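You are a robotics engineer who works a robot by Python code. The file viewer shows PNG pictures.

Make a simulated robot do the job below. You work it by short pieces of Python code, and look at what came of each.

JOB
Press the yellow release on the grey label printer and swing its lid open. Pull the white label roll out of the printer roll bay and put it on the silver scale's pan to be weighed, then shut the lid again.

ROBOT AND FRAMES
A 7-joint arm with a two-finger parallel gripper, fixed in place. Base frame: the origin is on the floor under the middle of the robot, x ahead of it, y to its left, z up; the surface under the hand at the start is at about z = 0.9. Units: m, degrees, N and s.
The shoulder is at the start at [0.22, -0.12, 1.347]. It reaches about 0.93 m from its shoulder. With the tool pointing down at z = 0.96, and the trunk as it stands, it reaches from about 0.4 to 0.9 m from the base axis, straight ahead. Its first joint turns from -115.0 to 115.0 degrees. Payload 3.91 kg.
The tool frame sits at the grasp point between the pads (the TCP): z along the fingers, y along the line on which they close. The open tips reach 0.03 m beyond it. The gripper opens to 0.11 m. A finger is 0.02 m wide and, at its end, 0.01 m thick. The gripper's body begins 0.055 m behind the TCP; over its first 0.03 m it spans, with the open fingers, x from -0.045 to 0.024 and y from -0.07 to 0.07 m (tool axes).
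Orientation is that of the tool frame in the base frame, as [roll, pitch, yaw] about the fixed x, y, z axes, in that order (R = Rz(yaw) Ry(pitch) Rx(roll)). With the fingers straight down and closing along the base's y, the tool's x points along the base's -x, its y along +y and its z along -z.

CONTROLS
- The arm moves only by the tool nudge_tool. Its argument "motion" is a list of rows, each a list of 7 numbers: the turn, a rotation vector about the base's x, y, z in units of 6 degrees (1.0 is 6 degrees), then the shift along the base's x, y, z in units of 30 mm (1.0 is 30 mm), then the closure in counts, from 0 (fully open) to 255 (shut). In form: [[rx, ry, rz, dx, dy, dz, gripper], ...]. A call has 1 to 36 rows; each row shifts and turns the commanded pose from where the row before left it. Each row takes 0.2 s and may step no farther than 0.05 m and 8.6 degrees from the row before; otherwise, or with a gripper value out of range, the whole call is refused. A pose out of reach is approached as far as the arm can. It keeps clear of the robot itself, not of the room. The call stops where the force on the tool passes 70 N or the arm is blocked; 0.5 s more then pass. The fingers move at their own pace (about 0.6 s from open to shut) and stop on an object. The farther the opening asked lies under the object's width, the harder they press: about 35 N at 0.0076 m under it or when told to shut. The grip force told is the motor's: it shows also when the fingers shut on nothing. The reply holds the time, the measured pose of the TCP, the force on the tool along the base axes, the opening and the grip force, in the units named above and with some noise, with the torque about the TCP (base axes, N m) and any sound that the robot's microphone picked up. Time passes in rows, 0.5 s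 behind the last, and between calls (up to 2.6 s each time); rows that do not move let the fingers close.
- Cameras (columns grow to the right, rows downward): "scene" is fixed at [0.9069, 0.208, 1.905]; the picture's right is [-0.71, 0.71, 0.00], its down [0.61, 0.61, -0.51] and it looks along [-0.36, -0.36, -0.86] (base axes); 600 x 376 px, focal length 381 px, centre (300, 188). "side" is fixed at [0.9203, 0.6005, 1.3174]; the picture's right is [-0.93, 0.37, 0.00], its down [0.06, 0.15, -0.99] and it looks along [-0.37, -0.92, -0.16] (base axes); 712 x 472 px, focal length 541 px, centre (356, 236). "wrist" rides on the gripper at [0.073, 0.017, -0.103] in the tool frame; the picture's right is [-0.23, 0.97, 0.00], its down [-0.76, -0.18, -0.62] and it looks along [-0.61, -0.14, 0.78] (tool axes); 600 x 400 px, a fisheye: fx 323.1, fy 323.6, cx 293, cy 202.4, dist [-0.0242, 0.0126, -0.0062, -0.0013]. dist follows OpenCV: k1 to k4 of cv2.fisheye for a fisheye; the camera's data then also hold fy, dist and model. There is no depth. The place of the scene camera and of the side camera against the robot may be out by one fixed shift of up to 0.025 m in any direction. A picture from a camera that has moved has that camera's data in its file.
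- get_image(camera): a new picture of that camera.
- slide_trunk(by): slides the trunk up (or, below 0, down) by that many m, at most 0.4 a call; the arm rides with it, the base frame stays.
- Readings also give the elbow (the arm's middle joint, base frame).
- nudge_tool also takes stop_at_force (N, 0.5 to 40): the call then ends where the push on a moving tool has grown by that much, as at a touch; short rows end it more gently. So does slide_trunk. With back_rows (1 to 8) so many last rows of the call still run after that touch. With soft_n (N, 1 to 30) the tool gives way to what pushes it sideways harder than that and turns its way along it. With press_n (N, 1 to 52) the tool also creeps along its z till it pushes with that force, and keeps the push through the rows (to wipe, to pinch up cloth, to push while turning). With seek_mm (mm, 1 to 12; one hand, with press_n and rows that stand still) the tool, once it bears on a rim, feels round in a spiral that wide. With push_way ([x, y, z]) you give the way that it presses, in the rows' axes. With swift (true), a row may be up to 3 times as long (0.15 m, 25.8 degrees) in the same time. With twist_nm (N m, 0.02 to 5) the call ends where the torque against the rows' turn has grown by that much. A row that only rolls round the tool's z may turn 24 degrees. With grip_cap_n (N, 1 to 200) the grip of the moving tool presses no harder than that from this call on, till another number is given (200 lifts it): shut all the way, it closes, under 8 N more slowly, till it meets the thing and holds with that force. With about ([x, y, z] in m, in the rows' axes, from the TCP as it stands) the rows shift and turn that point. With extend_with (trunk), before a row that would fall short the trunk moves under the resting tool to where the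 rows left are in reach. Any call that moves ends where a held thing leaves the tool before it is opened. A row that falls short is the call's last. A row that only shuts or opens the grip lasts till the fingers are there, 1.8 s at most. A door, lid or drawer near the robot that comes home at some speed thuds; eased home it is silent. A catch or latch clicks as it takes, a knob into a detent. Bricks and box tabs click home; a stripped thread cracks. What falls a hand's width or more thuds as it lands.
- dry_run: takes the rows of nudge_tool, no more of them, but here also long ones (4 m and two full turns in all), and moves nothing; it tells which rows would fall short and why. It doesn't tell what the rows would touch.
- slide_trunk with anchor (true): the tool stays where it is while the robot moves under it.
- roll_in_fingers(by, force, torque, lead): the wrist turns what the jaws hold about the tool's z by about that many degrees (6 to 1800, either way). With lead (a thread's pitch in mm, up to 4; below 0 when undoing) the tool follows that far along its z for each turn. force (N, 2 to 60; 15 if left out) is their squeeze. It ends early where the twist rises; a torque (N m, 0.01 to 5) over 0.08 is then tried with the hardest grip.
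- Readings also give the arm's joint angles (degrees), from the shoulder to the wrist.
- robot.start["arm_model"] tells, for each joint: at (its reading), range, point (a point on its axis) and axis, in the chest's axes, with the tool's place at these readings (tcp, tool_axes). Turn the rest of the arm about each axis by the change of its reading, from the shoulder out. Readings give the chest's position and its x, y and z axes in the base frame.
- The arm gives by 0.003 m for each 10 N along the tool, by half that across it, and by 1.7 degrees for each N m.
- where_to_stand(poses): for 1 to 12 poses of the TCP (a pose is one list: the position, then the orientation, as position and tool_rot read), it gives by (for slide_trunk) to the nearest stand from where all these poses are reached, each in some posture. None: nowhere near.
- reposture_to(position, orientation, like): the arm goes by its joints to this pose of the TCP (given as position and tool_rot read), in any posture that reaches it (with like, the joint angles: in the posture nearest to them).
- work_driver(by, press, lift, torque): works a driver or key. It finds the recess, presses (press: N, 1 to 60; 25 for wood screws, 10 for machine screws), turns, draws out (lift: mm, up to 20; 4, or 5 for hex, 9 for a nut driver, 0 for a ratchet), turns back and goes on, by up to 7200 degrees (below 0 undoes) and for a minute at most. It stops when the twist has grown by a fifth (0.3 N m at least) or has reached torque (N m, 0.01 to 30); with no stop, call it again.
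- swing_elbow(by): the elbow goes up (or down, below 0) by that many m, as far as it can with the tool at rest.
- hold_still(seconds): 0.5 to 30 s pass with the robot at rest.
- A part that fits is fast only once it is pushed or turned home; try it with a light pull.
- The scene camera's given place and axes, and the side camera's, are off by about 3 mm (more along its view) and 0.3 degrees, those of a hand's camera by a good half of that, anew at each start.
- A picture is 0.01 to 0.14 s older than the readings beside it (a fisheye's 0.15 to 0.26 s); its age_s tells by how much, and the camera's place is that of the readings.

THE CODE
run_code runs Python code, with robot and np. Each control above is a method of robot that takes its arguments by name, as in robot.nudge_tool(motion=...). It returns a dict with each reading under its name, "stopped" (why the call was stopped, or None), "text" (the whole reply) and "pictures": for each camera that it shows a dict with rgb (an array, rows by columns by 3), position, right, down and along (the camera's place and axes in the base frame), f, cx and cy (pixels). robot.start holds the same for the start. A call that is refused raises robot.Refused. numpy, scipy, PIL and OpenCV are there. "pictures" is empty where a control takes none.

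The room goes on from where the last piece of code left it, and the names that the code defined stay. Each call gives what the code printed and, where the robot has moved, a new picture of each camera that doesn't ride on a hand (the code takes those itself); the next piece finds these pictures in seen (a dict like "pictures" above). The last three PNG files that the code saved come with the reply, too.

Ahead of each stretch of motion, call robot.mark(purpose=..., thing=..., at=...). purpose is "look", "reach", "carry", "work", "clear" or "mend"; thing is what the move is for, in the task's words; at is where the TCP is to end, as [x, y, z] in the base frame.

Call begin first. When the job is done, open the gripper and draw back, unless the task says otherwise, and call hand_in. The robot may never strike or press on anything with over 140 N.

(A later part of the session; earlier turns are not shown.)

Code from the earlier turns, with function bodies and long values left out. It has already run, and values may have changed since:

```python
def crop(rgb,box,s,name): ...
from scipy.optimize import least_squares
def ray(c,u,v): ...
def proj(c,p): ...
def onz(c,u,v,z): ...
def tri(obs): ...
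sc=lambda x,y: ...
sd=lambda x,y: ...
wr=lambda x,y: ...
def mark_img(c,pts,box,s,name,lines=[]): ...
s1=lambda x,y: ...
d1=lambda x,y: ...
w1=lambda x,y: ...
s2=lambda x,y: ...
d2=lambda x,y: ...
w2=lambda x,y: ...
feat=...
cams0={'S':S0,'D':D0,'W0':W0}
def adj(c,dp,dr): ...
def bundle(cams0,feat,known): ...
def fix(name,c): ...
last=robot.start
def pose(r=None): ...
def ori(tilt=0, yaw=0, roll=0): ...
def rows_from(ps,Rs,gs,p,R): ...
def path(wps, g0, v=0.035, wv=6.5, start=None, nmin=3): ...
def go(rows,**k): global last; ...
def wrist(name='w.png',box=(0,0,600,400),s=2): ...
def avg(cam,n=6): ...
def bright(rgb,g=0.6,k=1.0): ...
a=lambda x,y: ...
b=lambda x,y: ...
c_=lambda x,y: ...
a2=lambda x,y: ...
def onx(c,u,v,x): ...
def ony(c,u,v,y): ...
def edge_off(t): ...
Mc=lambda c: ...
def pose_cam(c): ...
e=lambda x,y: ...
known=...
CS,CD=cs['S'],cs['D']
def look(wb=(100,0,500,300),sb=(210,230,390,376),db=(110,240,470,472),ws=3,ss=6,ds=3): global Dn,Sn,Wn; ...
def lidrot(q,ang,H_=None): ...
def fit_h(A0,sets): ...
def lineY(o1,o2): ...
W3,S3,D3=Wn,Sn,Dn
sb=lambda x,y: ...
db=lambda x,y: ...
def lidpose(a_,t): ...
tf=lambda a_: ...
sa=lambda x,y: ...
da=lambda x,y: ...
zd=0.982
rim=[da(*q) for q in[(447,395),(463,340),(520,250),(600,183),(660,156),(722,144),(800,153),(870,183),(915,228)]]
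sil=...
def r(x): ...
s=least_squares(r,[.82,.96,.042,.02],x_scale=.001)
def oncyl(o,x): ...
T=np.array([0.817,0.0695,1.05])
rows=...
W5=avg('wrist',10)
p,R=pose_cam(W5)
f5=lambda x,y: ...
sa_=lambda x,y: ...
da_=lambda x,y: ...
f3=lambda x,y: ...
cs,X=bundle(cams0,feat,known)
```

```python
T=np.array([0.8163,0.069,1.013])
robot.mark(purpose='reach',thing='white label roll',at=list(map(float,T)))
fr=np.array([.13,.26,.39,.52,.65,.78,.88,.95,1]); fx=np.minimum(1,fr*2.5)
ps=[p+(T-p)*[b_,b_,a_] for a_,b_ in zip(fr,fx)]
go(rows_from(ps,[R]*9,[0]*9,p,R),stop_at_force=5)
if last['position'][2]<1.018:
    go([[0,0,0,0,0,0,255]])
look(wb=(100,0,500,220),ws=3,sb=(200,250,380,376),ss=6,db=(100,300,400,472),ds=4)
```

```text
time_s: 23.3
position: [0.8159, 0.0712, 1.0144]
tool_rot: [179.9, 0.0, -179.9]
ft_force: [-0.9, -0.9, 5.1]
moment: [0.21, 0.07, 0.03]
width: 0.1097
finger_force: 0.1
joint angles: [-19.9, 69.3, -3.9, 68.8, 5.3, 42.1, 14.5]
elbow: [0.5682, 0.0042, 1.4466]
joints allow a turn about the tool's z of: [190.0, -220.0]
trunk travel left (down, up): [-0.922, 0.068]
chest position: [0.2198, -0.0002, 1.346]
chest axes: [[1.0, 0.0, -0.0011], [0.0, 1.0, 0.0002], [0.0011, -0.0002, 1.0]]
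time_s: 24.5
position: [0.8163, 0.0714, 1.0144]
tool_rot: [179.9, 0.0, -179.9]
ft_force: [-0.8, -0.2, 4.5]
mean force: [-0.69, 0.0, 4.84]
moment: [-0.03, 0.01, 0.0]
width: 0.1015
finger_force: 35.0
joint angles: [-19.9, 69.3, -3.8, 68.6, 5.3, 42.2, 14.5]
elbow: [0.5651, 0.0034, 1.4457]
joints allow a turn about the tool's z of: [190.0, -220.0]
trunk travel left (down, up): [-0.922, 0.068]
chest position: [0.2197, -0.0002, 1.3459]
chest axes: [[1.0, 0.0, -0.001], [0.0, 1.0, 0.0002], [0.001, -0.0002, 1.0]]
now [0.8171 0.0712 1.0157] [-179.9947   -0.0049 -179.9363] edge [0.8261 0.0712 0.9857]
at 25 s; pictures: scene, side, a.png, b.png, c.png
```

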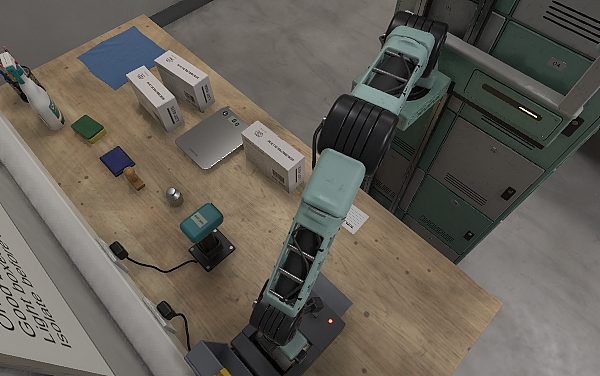

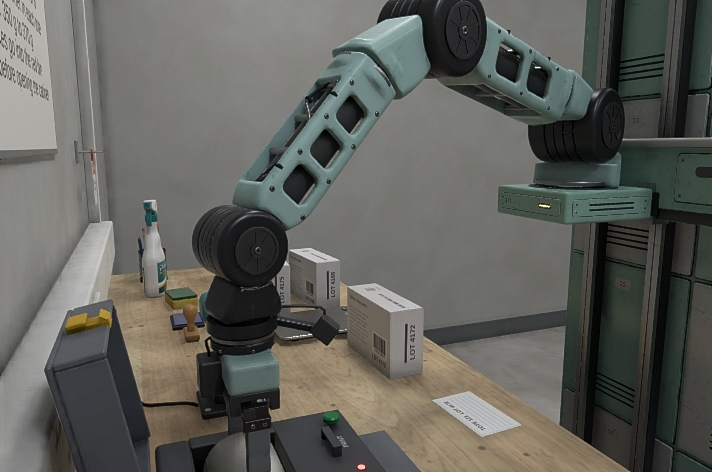

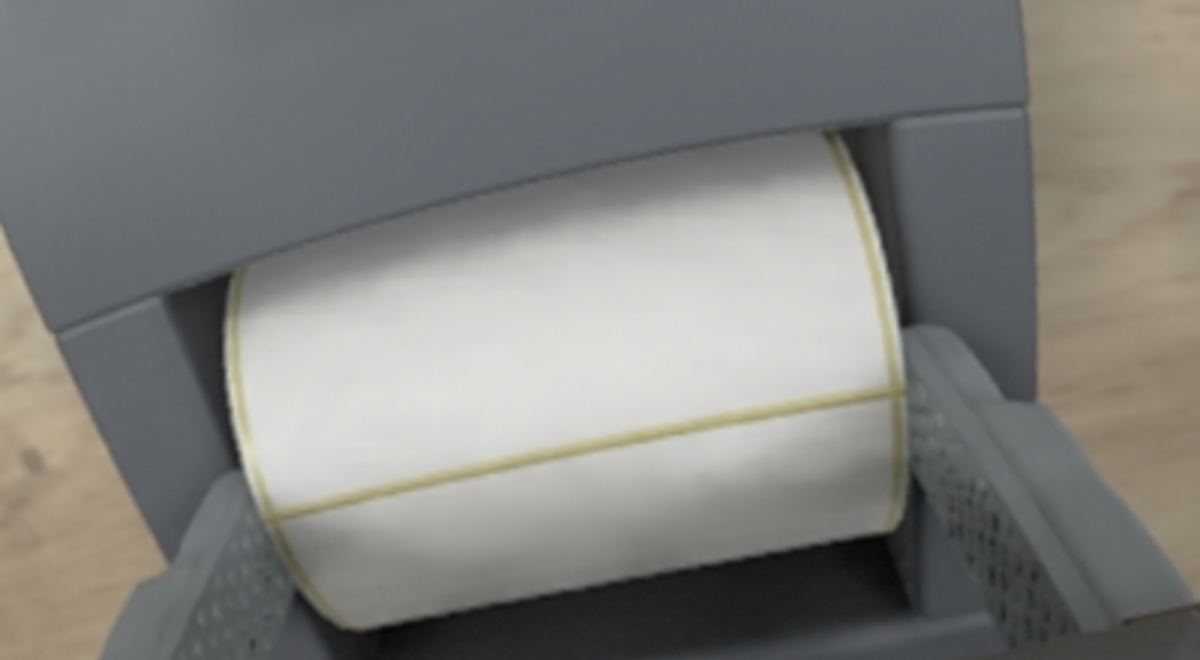

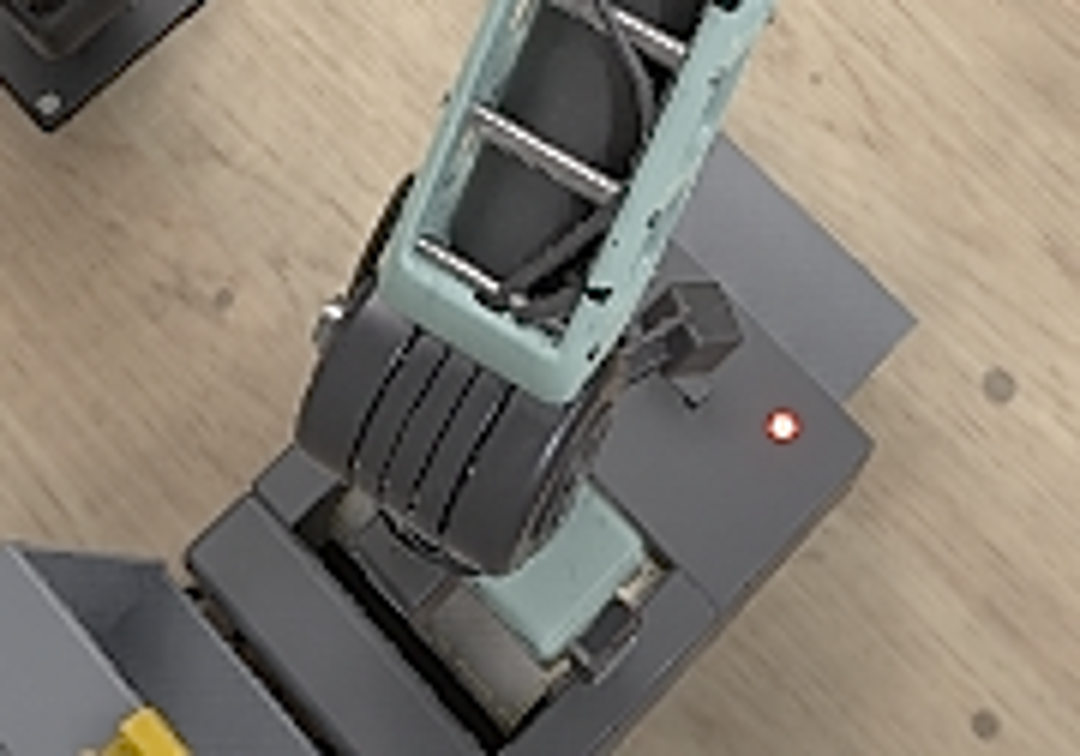

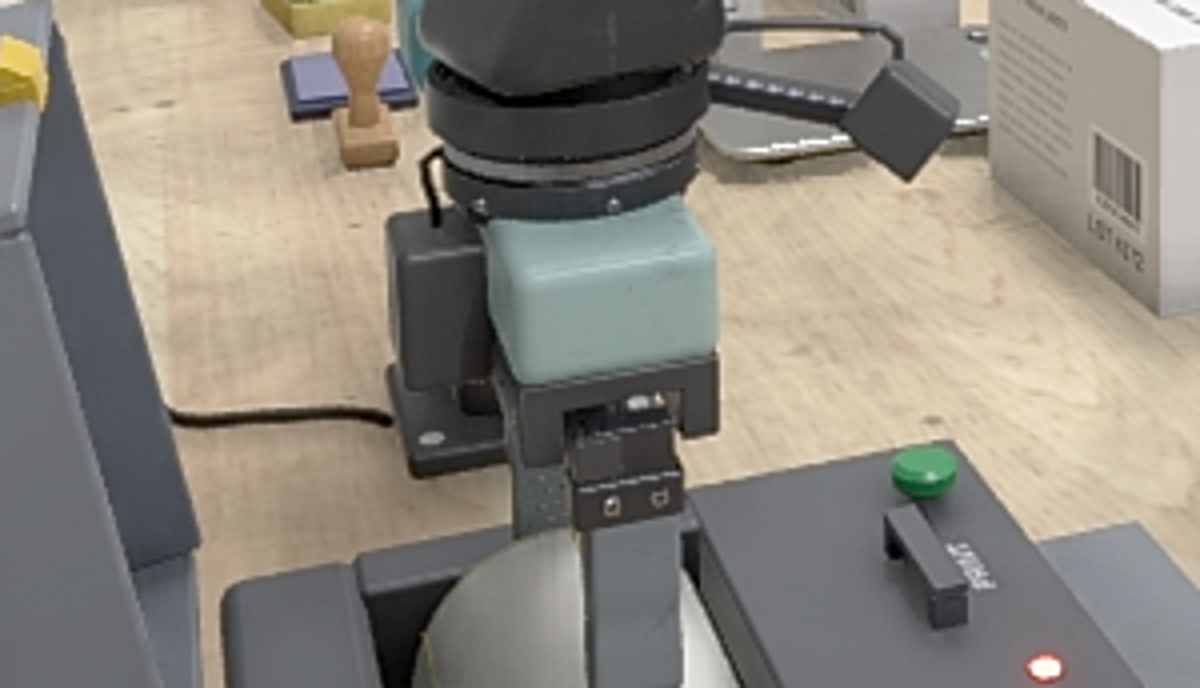

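```python
W6=Wn; p,R=pose_cam(Wn)
robot.mark(purpose='carry',thing='white label roll',at=[0.817,0.070,1.115])
dz=[2,4,6,9,12,14,15,15,12,8,4]
rows=[[0,0,0,(0.4 if i<3 else 0)/30,(-0.4 if i<3 else 0)/30,d/30,255] for i,d in enumerate(dz)]
go(rows)
look(wb=(100,0,500,220),ws=3,sb=(200,250,380,376),ss=6,db=(100,250,400,472),ds=4)
```

```text
time_s: 27.0
position: [0.8193, 0.0686, 1.1144]
tool_rot: [179.9, -0.1, -179.9]
ft_force: [0.0, -0.3, -4.7]
moment: [-0.02, -0.01, 0.01]
width: 0.1015
finger_force: 35.0
joint angles: [-19.8, 58.6, -4.2, 72.3, 4.7, 49.2, 14.4]
elbow: [0.5476, -0.0053, 1.5156]
joints allow a turn about the tool's z of: [190.0, -220.0]
trunk travel left (down, up): [-0.922, 0.068]
chest position: [0.2201, -0.0002, 1.3458]
chest axes: [[1.0, 0.0, -0.0014], [0.0, 1.0, 0.0002], [0.0014, -0.0002, 1.0]]
now [0.8184 0.0678 1.115 ] [ 179.9566   -0.021  -179.9832] edge [0.8274 0.0678 1.085 ]
at 27 s; pictures: scene, side, a.png, b.png, c.png
```

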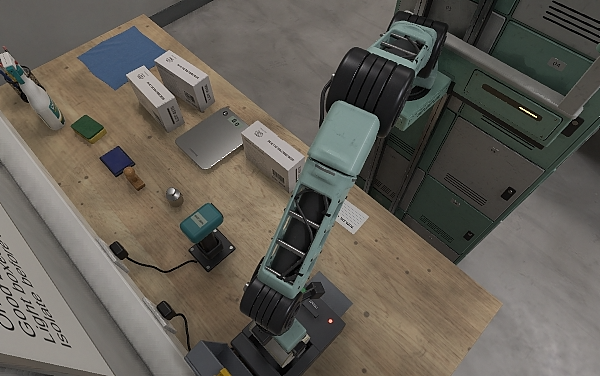

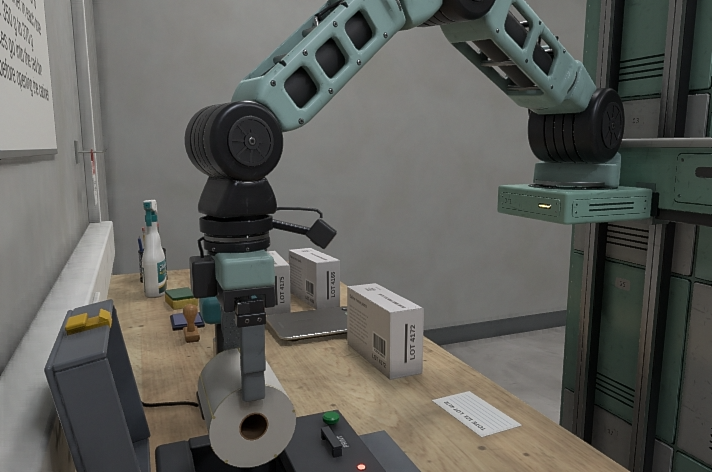

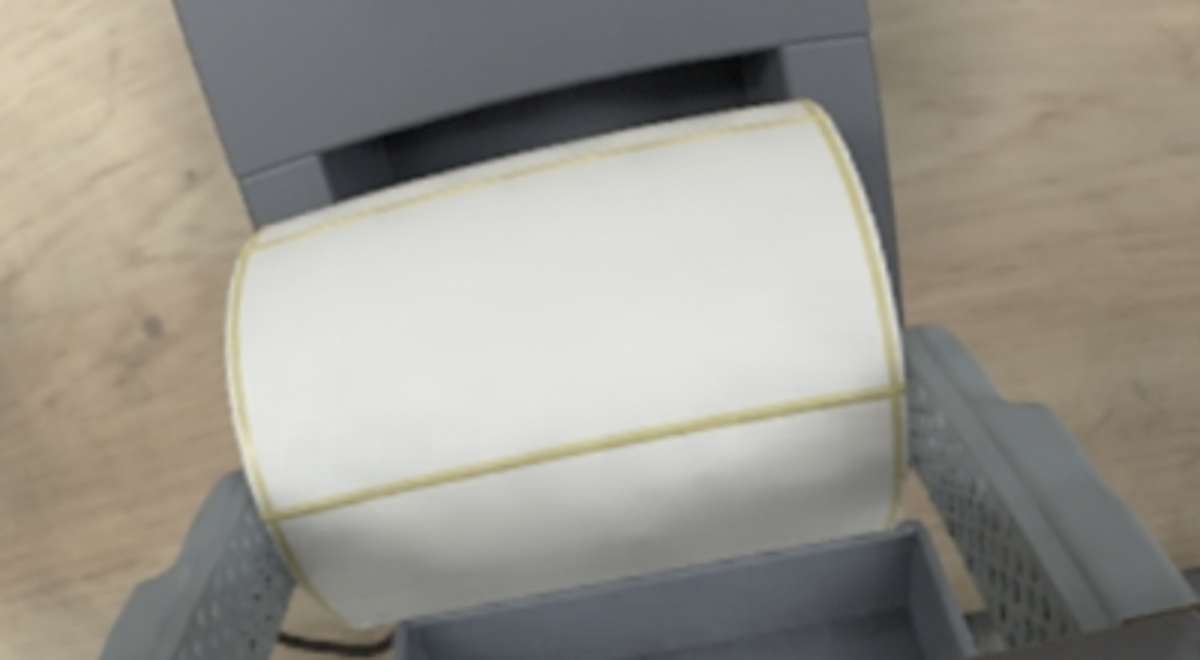

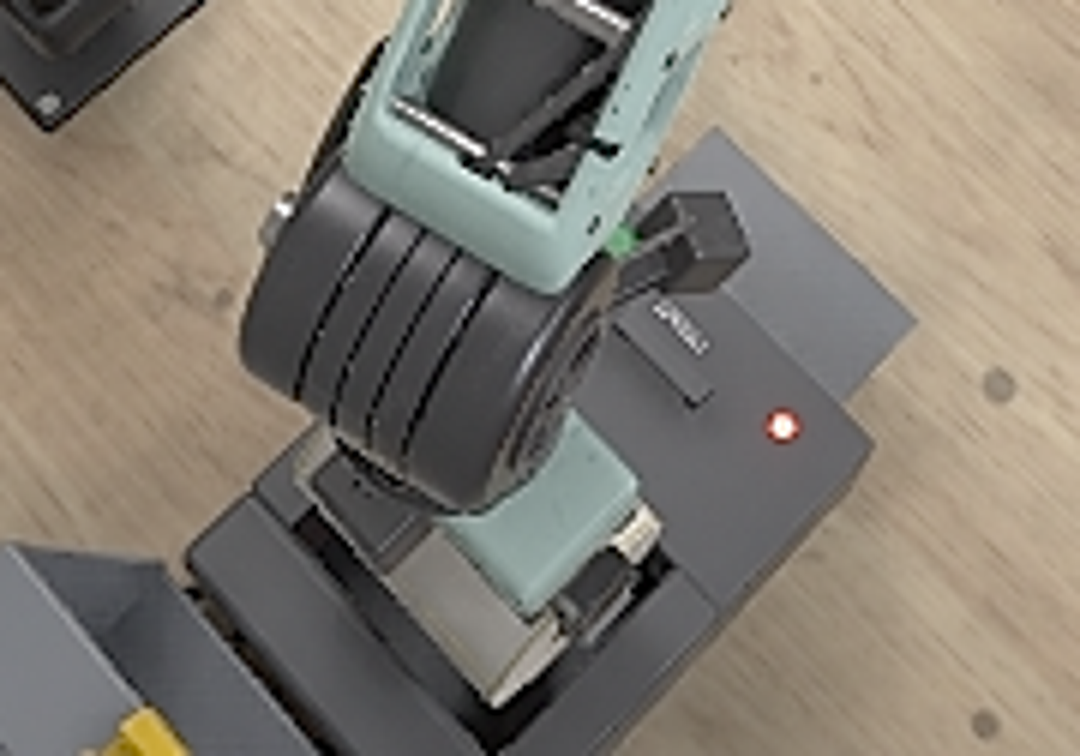

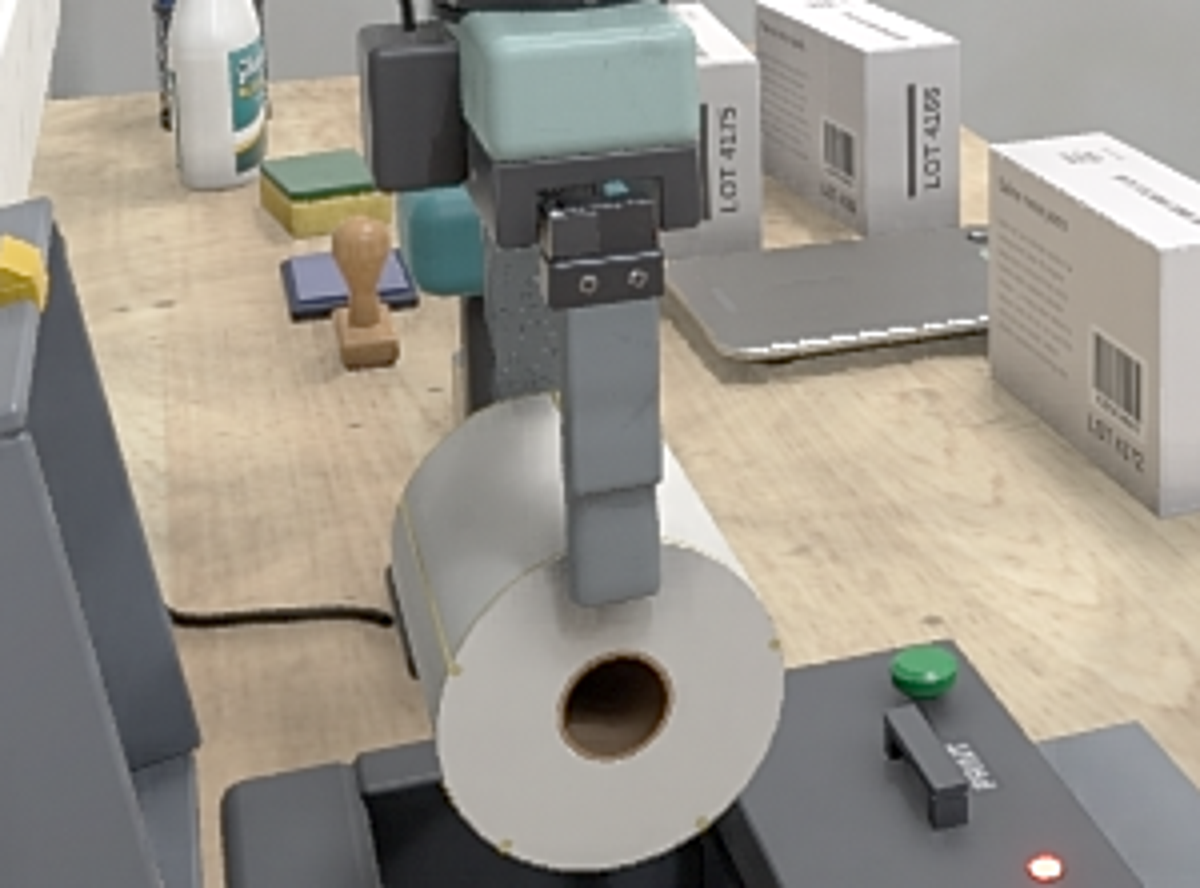

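```python
p,R=pose_cam(Wn)
yy=p[1]+0.051
q=[ony(CD,100+x/4,250+y/4,yy) for x,y in[(617,707),(437,735),(783,680),(585,871),(660,543)]]; print(np.array(q)-p)
T=np.array([0.555,-0.547,1.04])
rows=path([([0.77,0.035,1.155],ori(0),255),([0.645,-0.13,1.168],ori(0),255),([0.595,-0.35,1.16],ori(0),255),([0.559,-0.525,1.11],ori(0),255),(T,ori(0),255)],255,v=0.028,start=(p,R))
t=robot.dry_run(motion=rows)['text']; print(len(rows),t)
if 'every row' in t:
    robot.mark(purpose='carry',thing='white label roll',at=[0.555,-0.547,1.021])
    go(rows)
    look(wb=(0,0,600,400),ws=2,sb=(120,40,320,220),ss=5,db=(220,200,440,380),ds=5)
```

```text
[[ 0.0008  0.051  -0.0638]
 [ 0.0422  0.051  -0.0622]
 [-0.0398  0.051  -0.0651]
 [ 0.0096  0.051  -0.104 ]
 [-0.0105  0.051  -0.0245]]
30 every row is in reach
time_s: 34.1
position: [0.555, -0.5446, 1.04]
tool_rot: [179.8, 0.0, -179.9]
ft_force: [0.1, -0.1, -3.7]
moment: [-0.01, -0.01, -0.02]
width: 0.1015
finger_force: 34.7
joint angles: [52.0, 57.0, 0.2, 93.7, -0.3, 29.2, -51.8]
elbow: [0.4299, -0.3859, 1.5236]
joints allow a turn about the tool's z of: [270.0, -170.0]
trunk travel left (down, up): [-0.922, 0.068]
chest position: [0.2202, -0.0015, 1.3472]
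chest axes: [[1.0, 0.0, -0.001], [0.0, 1.0, 0.0013], [0.001, -0.0013, 1.0]]
now [ 0.5545 -0.5462  1.0405] [ 179.9223   -0.0144 -179.9249] edge [ 0.5635 -0.5461  1.0105]
at 34 s; pictures: scene, side, a.png, b.png, c.png
```

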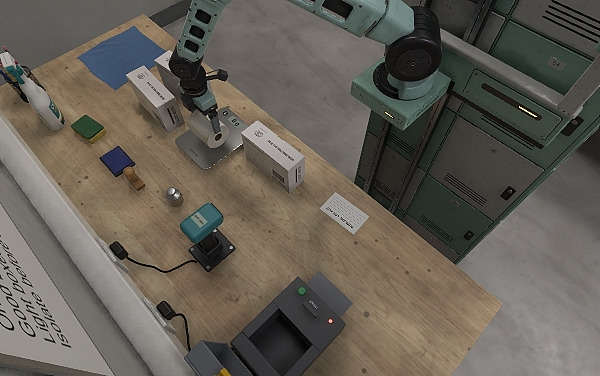

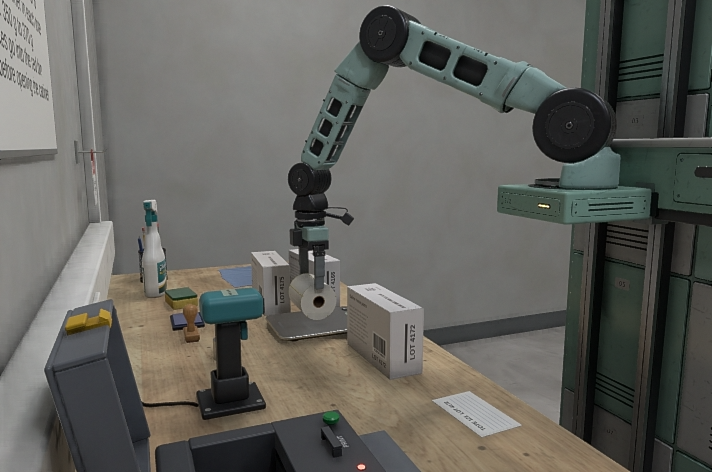

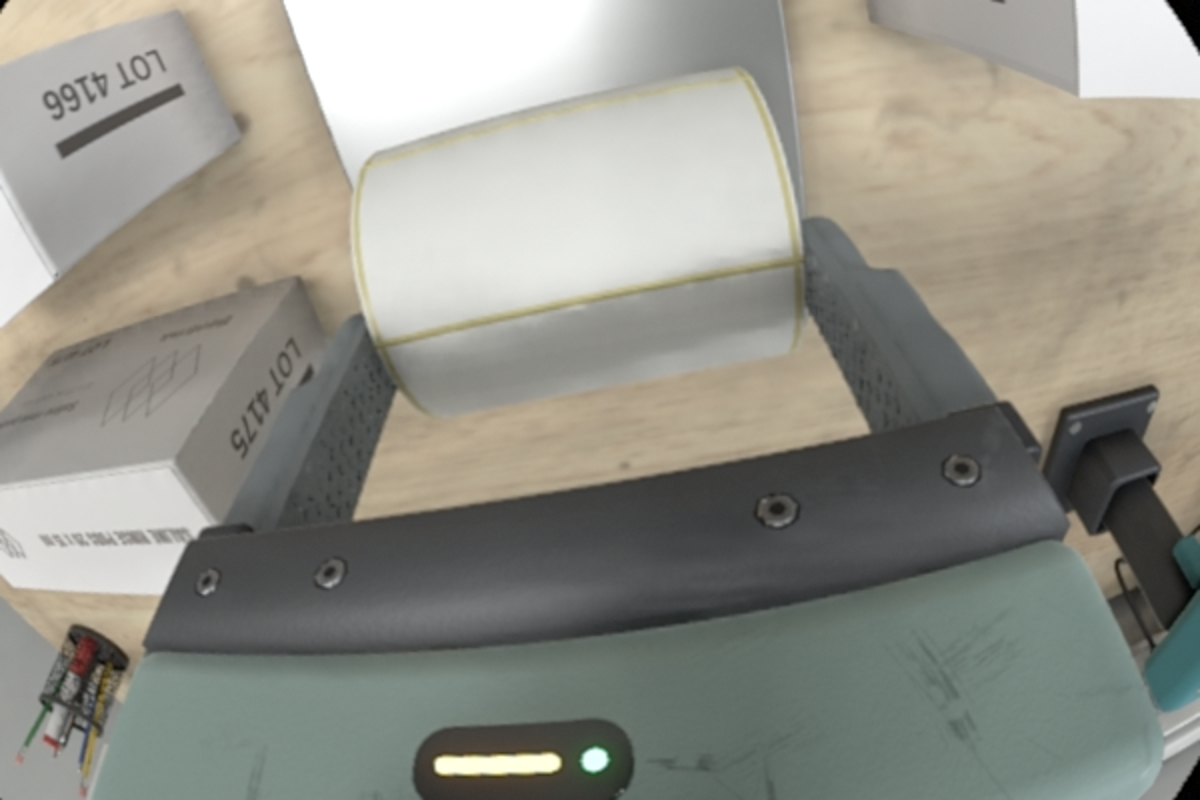

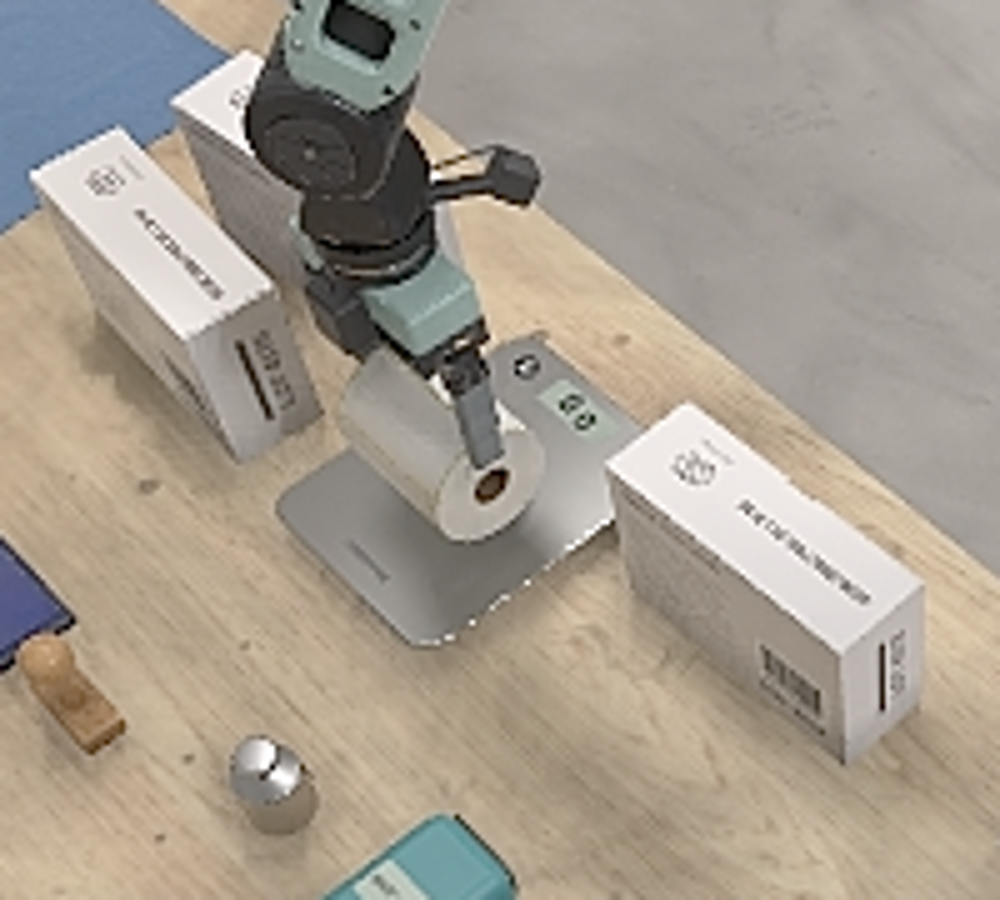

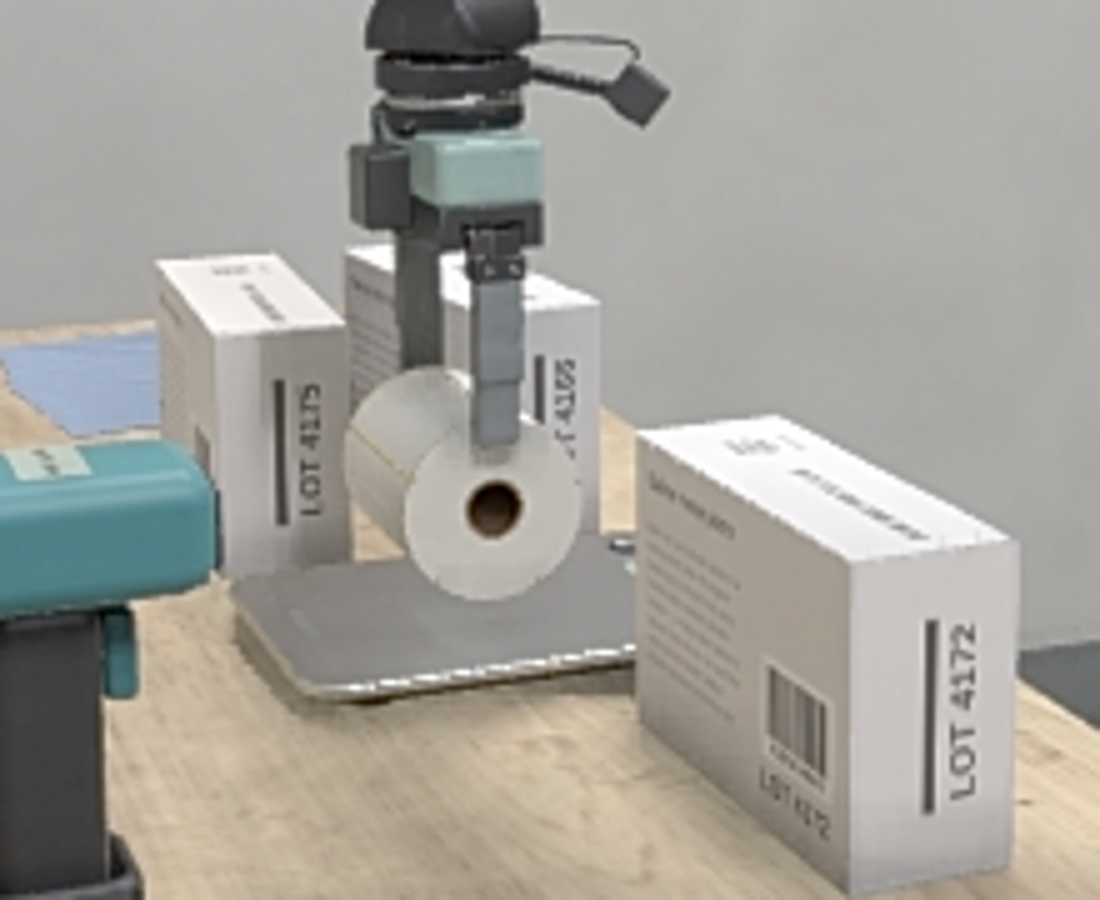

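```python
rows=[[0,0,0,0,0,-d/30,255] for d in[4,4,3,2,1.5,1.5,1.5,1.5,1.5,1.5,1.5,1.5,1.5,1.5]]
go(rows,stop_at_force=3)
look(wb=(0,0,600,400),ws=2,sb=(160,80,270,180),ss=9,db=(240,240,400,360),ds=6)
```

```text
time_s: 36.9
position: [0.5536, -0.5454, 1.0189]
tool_rot: [179.8, 0.0, -179.9]
ft_force: [0.3, -1.3, -3.1]
moment: [0.07, -0.02, 0.0]
width: 0.1015
finger_force: 35.0
joint angles: [52.0, 59.6, 0.3, 92.7, -0.4, 27.7, -51.7]
elbow: [0.4344, -0.3974, 1.5056]
joints allow a turn about the tool's z of: [270.0, -170.0]
trunk travel left (down, up): [-0.922, 0.068]
chest position: [0.2202, -0.0015, 1.3472]
chest axes: [[1.0, 0.0, -0.001], [0.0, 1.0, 0.0013], [0.001, -0.0013, 1.0]]
stopped in row 12: the force on the tool changed by as much as was asked; the commanded pose now lies on the row's line, as far along as the tool got
now [ 0.5548 -0.5465  1.0185] [179.9352   0.0122 179.9886] edge [ 0.5638 -0.5465  0.9885]
at 37 s; pictures: scene, side, a.png, b.png, c.png
```

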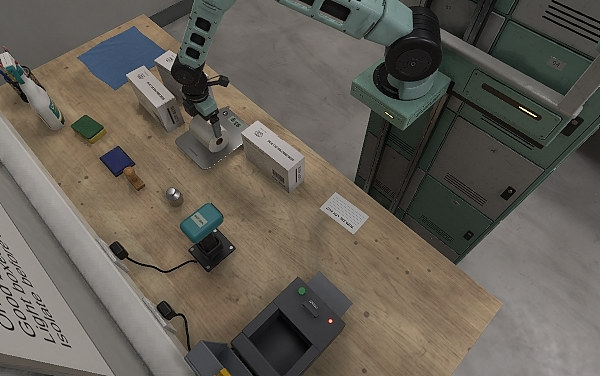

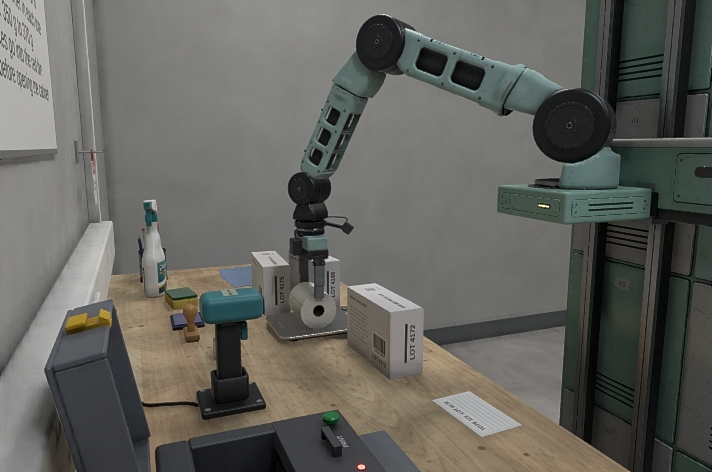

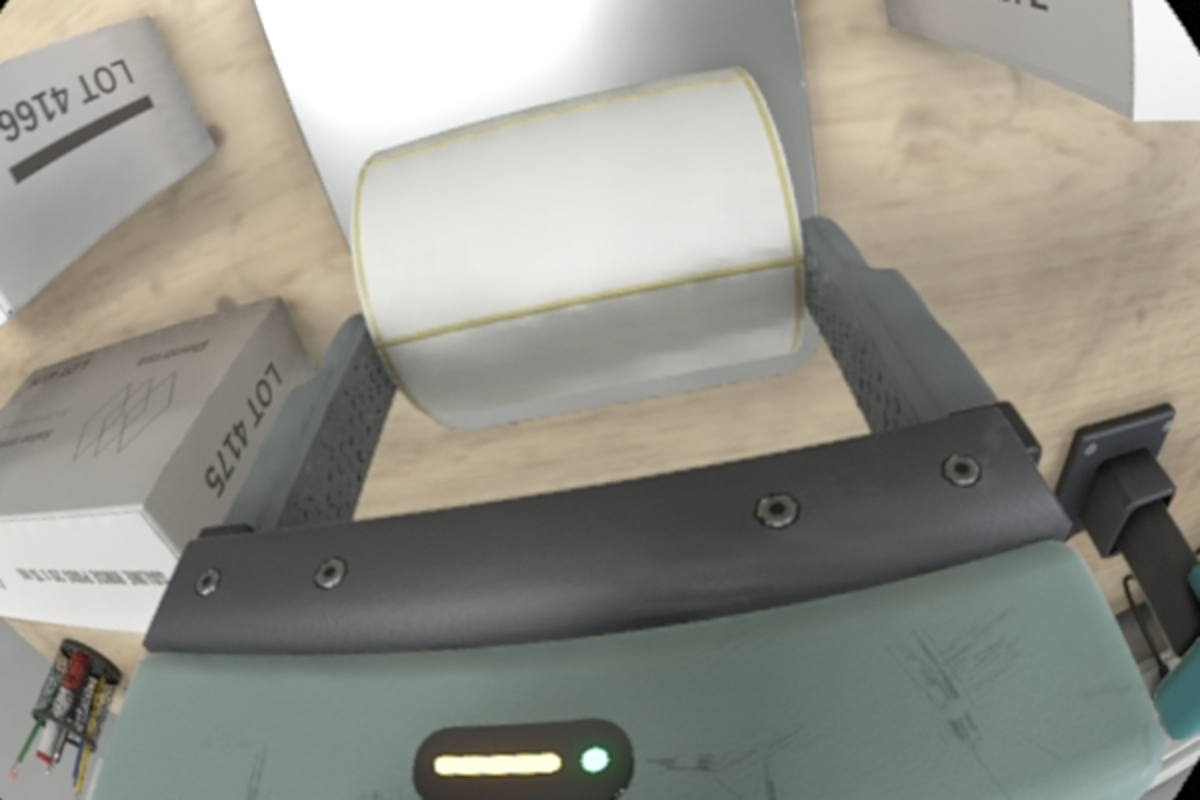

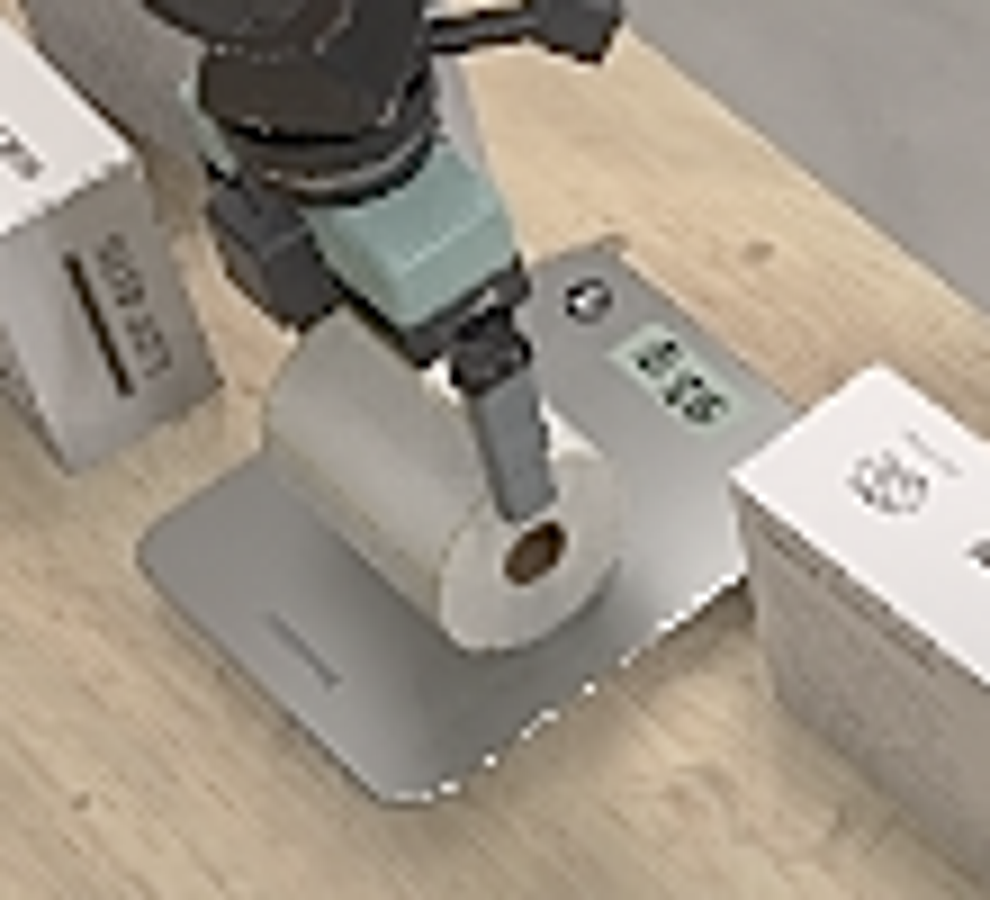

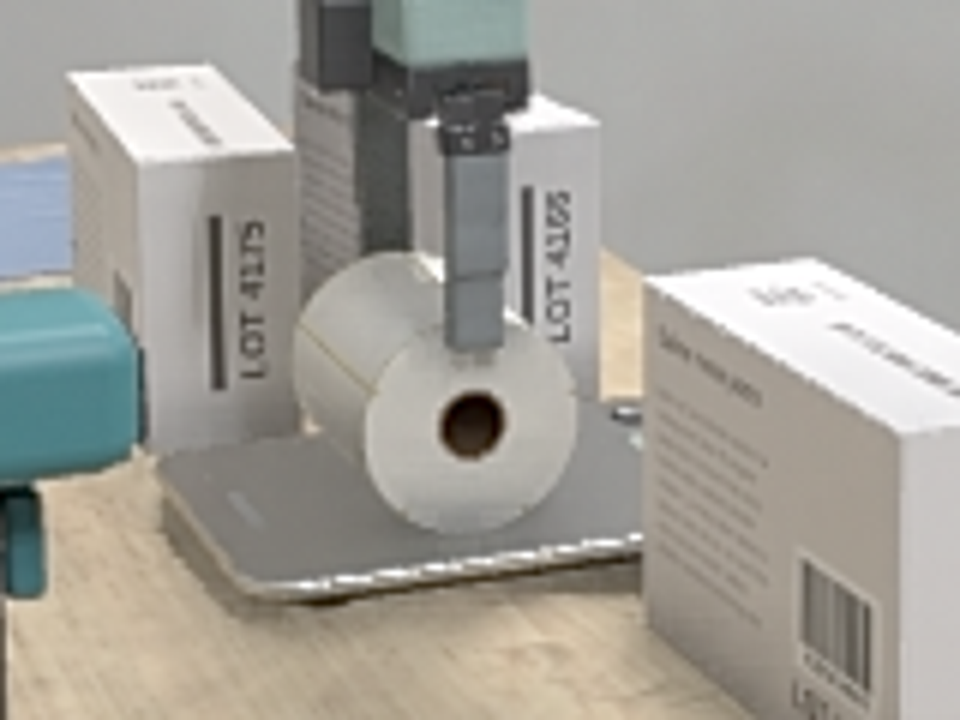

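```python
W7=Wn
go([[0,0,0,0,0,-0.9/30,255]])
robot.mark(purpose='clear',thing='white label roll',at=[0.555,-0.546,1.08])
go([[0,0,0,0,0,0,0]])
look(wb=(0,0,600,400),ws=2,sb=(160,80,270,180),ss=9,db=(240,240,400,360),ds=6)
```

```text
time_s: 37.2
position: [0.5533, -0.5453, 1.0189]
tool_rot: [179.8, 0.0, -179.9]
ft_force: [-0.1, -0.2, -3.4]
moment: [0.03, -0.02, -0.03]
width: 0.1015
finger_force: 34.5
joint angles: [52.1, 59.6, 0.3, 92.7, -0.4, 27.7, -51.7]
elbow: [0.4342, -0.3952, 1.509]
joints allow a turn about the tool's z of: [270.0, -170.0]
trunk travel left (down, up): [-0.922, 0.068]
chest position: [0.2202, -0.0015, 1.3472]
chest axes: [[1.0, 0.0, -0.001], [0.0, 1.0, 0.0013], [0.001, -0.0013, 1.0]]
time_s: 38.1
position: [0.5535, -0.5457, 1.0186]
tool_rot: [179.8, -0.1, -179.9]
ft_force: [0.6, -0.4, 0.2]
mean force: [-0.09, 0.16, -0.67]
moment: [0.02, 0.01, -0.01]
width: 0.1098
finger_force: 0.0
joint angles: [52.1, 59.7, 0.3, 92.5, -0.4, 27.9, -51.7]
elbow: [0.4364, -0.3918, 1.5071]
joints allow a turn about the tool's z of: [270.0, -170.0]
trunk travel left (down, up): [-0.922, 0.068]
chest position: [0.2201, -0.0014, 1.3472]
chest axes: [[1.0, 0.0, -0.0009], [0.0, 1.0, 0.0012], [0.0009, -0.0012, 1.0]]
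now [ 0.5547 -0.5468  1.0182] [179.8728  -0.0265 179.9646] edge [ 0.5637 -0.5468  0.9882]
at 38 s; pictures: scene, side, a.png, b.png, c.png
```

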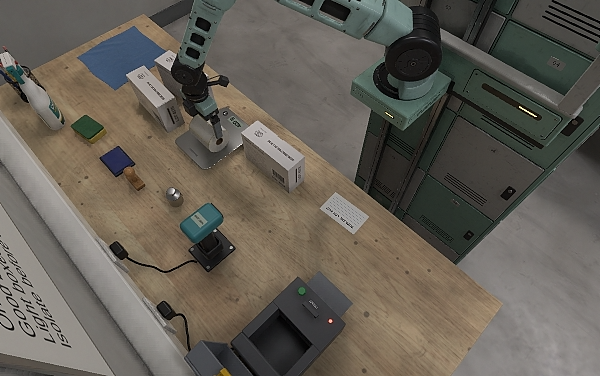

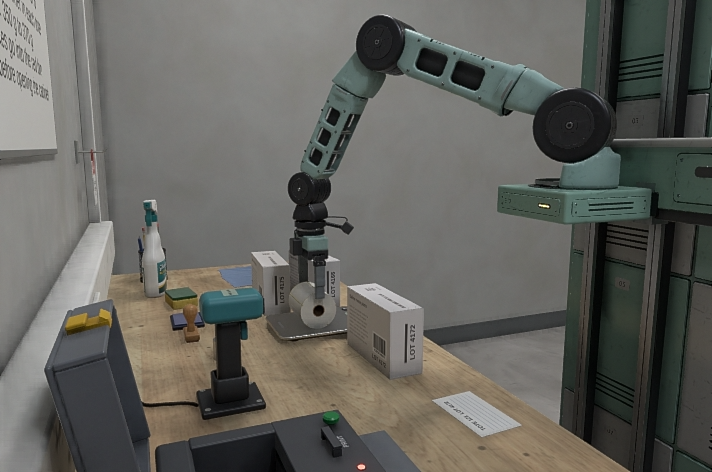

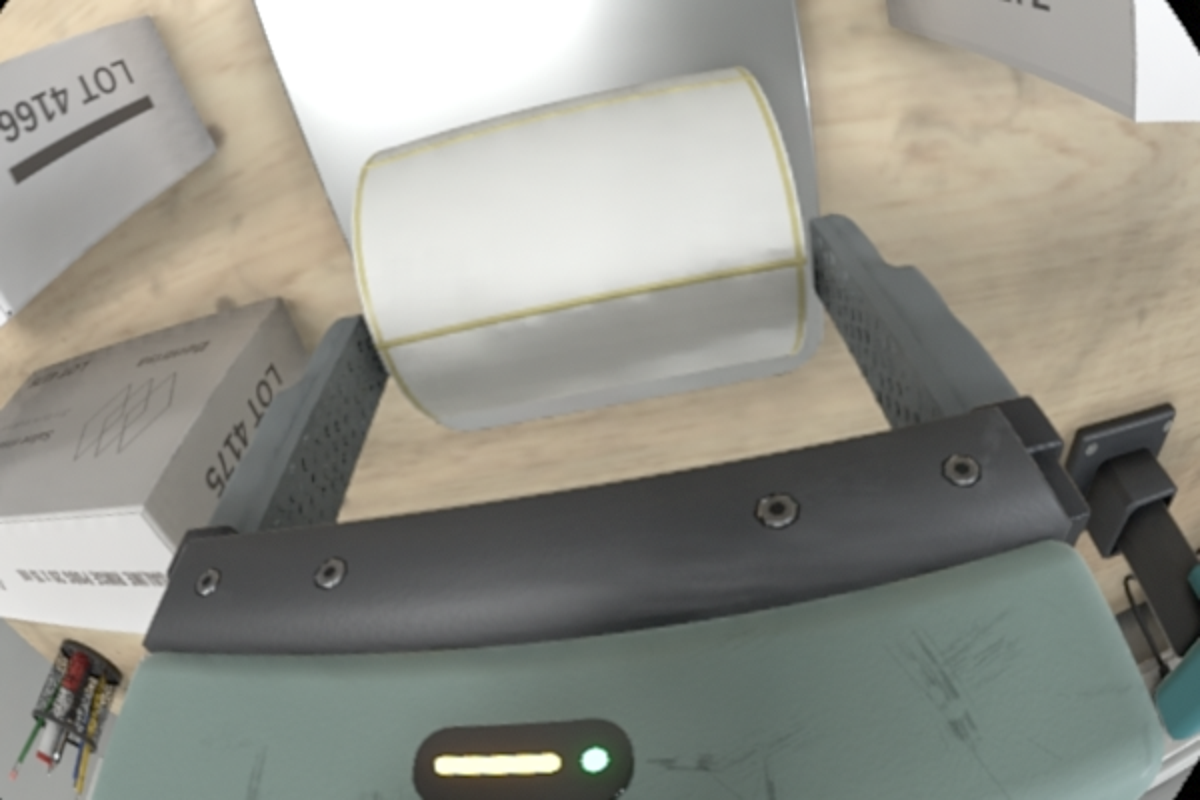

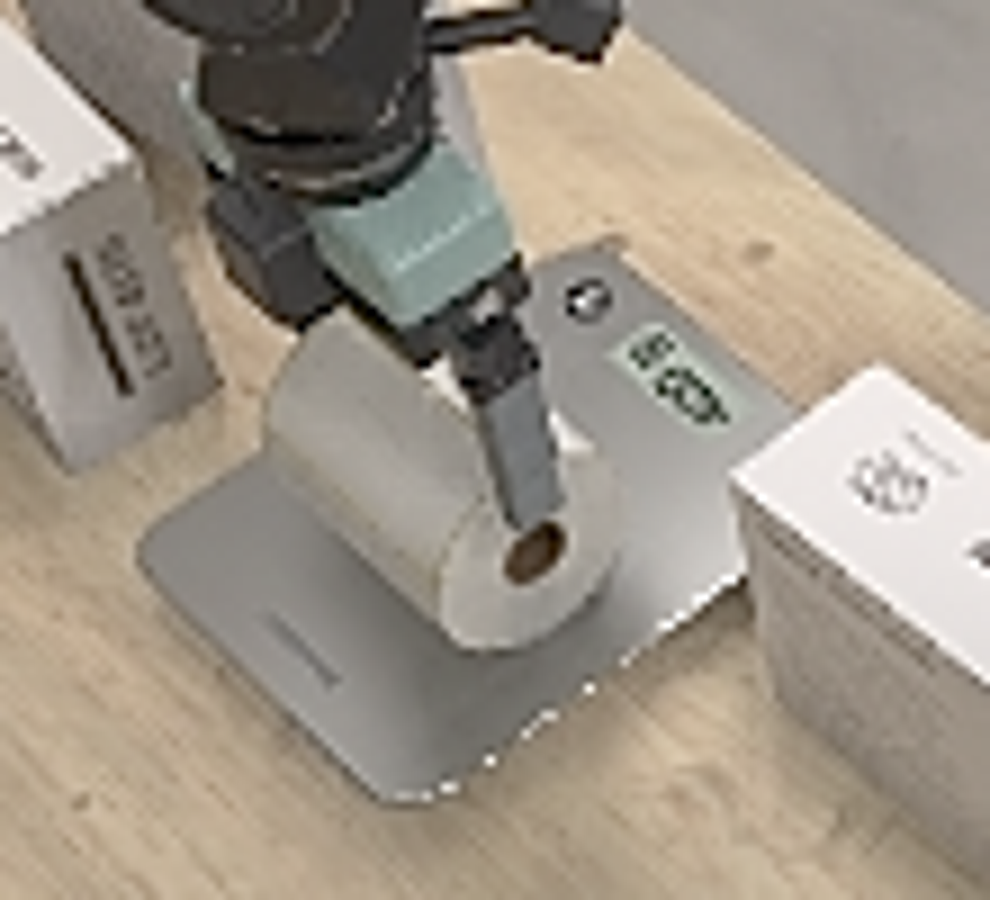

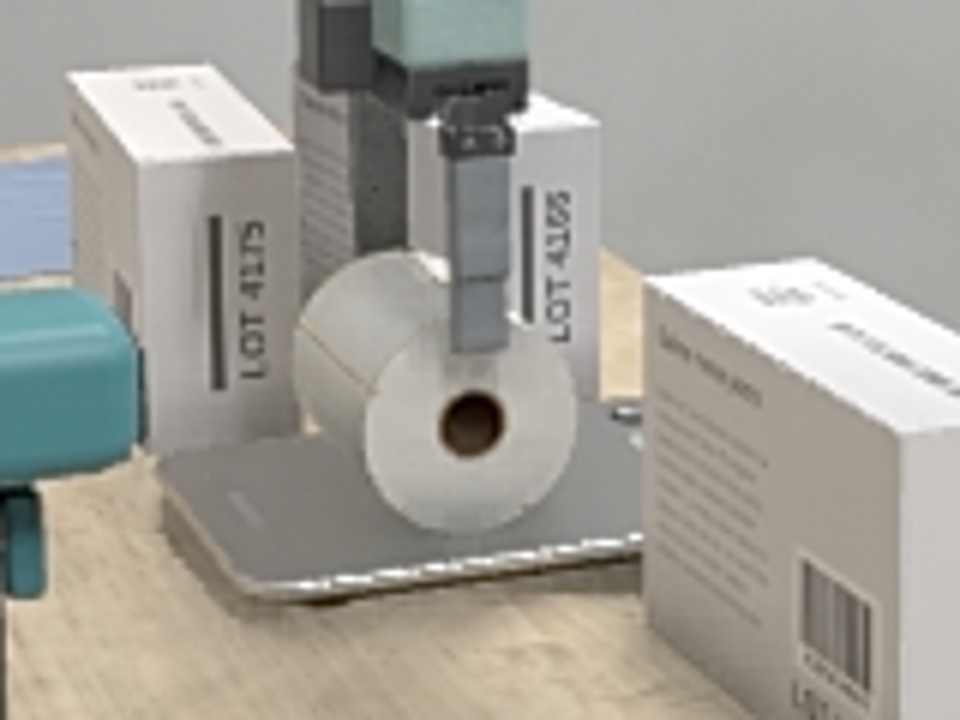

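```python
S8,D8=Sn,Dn
p,R=pose_cam(Wn)
ec0=np.array([0.7337,0.0692,1.0118])
def lidpose(a_,t,dx=0):
    e_=ec0+[dx,0,0]
    if a_+t<=90: return lidrot(e_,a_)-edge_off(t)
    return lidrot(e_+[0,0,-0.009],a_)-ori(t).apply([0,0,0.03])
T=lidpose(100,12,-0.018); print(T,lidpose(100,12))
up=[[0,0,0,0,0,d/30,0] for d in(6,12,18)]
p1=p+[0,0,0.036]
r=path([([0.56,-0.535,1.10],ori(0),0),([0.62,-0.40,1.175],ori(2),60),([0.77,-0.14,1.222],ori(8),255),([0.905,0.04,1.228],ori(12),255),([0.948,0.067,1.217],ori(12),255),(T,ori(12),255)],0,v=0.034,start=(p1,R))
rows=up+r
t=robot.dry_run(motion=rows)['text']; print(len(rows),t); print((np.cumsum(np.array(rows)[:,3:6],0)*.03+p)[-8:])
if 'every row' in t:
    robot.mark(purpose='reach',thing='lid of the grey label printer',at=list(map(float,T)))
    go(rows)
    look(wb=(100,0,500,300),ws=3,sb=(160,80,270,180),ss=9,db=(20,240,200,400),ds=6)
```

```text
[0.9538 0.0692 1.2012] [0.9507 0.0692 1.1835]
29 every row is in reach
[[ 0.8203 -0.0619  1.2256]
 [ 0.8399 -0.0333  1.2266]
 [ 0.8606 -0.0061  1.2274]
 [ 0.8825  0.0188  1.2278]
 [ 0.906   0.0408  1.228 ]
 [ 0.9366  0.0611  1.2227]
 [ 0.9504  0.068   1.2133]
 [ 0.9538  0.0692  1.2012]]
time_s: 45.0
position: [0.9527, 0.0694, 1.203]
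tool_rot: [-179.7, 11.5, -179.9]
ft_force: [-0.1, -0.1, -0.4]
moment: [-0.04, 0.0, 0.01]
width: 0.0001
finger_force: 27.5
joint angles: [-16.2, 72.9, -2.9, 26.7, -0.6, 69.2, 15.6]
elbow: [0.5852, -0.0162, 1.4228]
joints allow a turn about the tool's z of: [160.0, -190.0]
trunk travel left (down, up): [-0.922, 0.068]
chest position: [0.2207, -0.0005, 1.3461]
chest axes: [[1.0, 0.0, -0.0013], [0.0, 1.0, 0.0002], [0.0013, -0.0002, 1.0]]
now [0.9535 0.0706 1.2023] [-179.786    11.6684  179.9975] edge [0.9684 0.0705 1.1748]
at 45 s; pictures: scene, side, a.png, b.png, c.png
```

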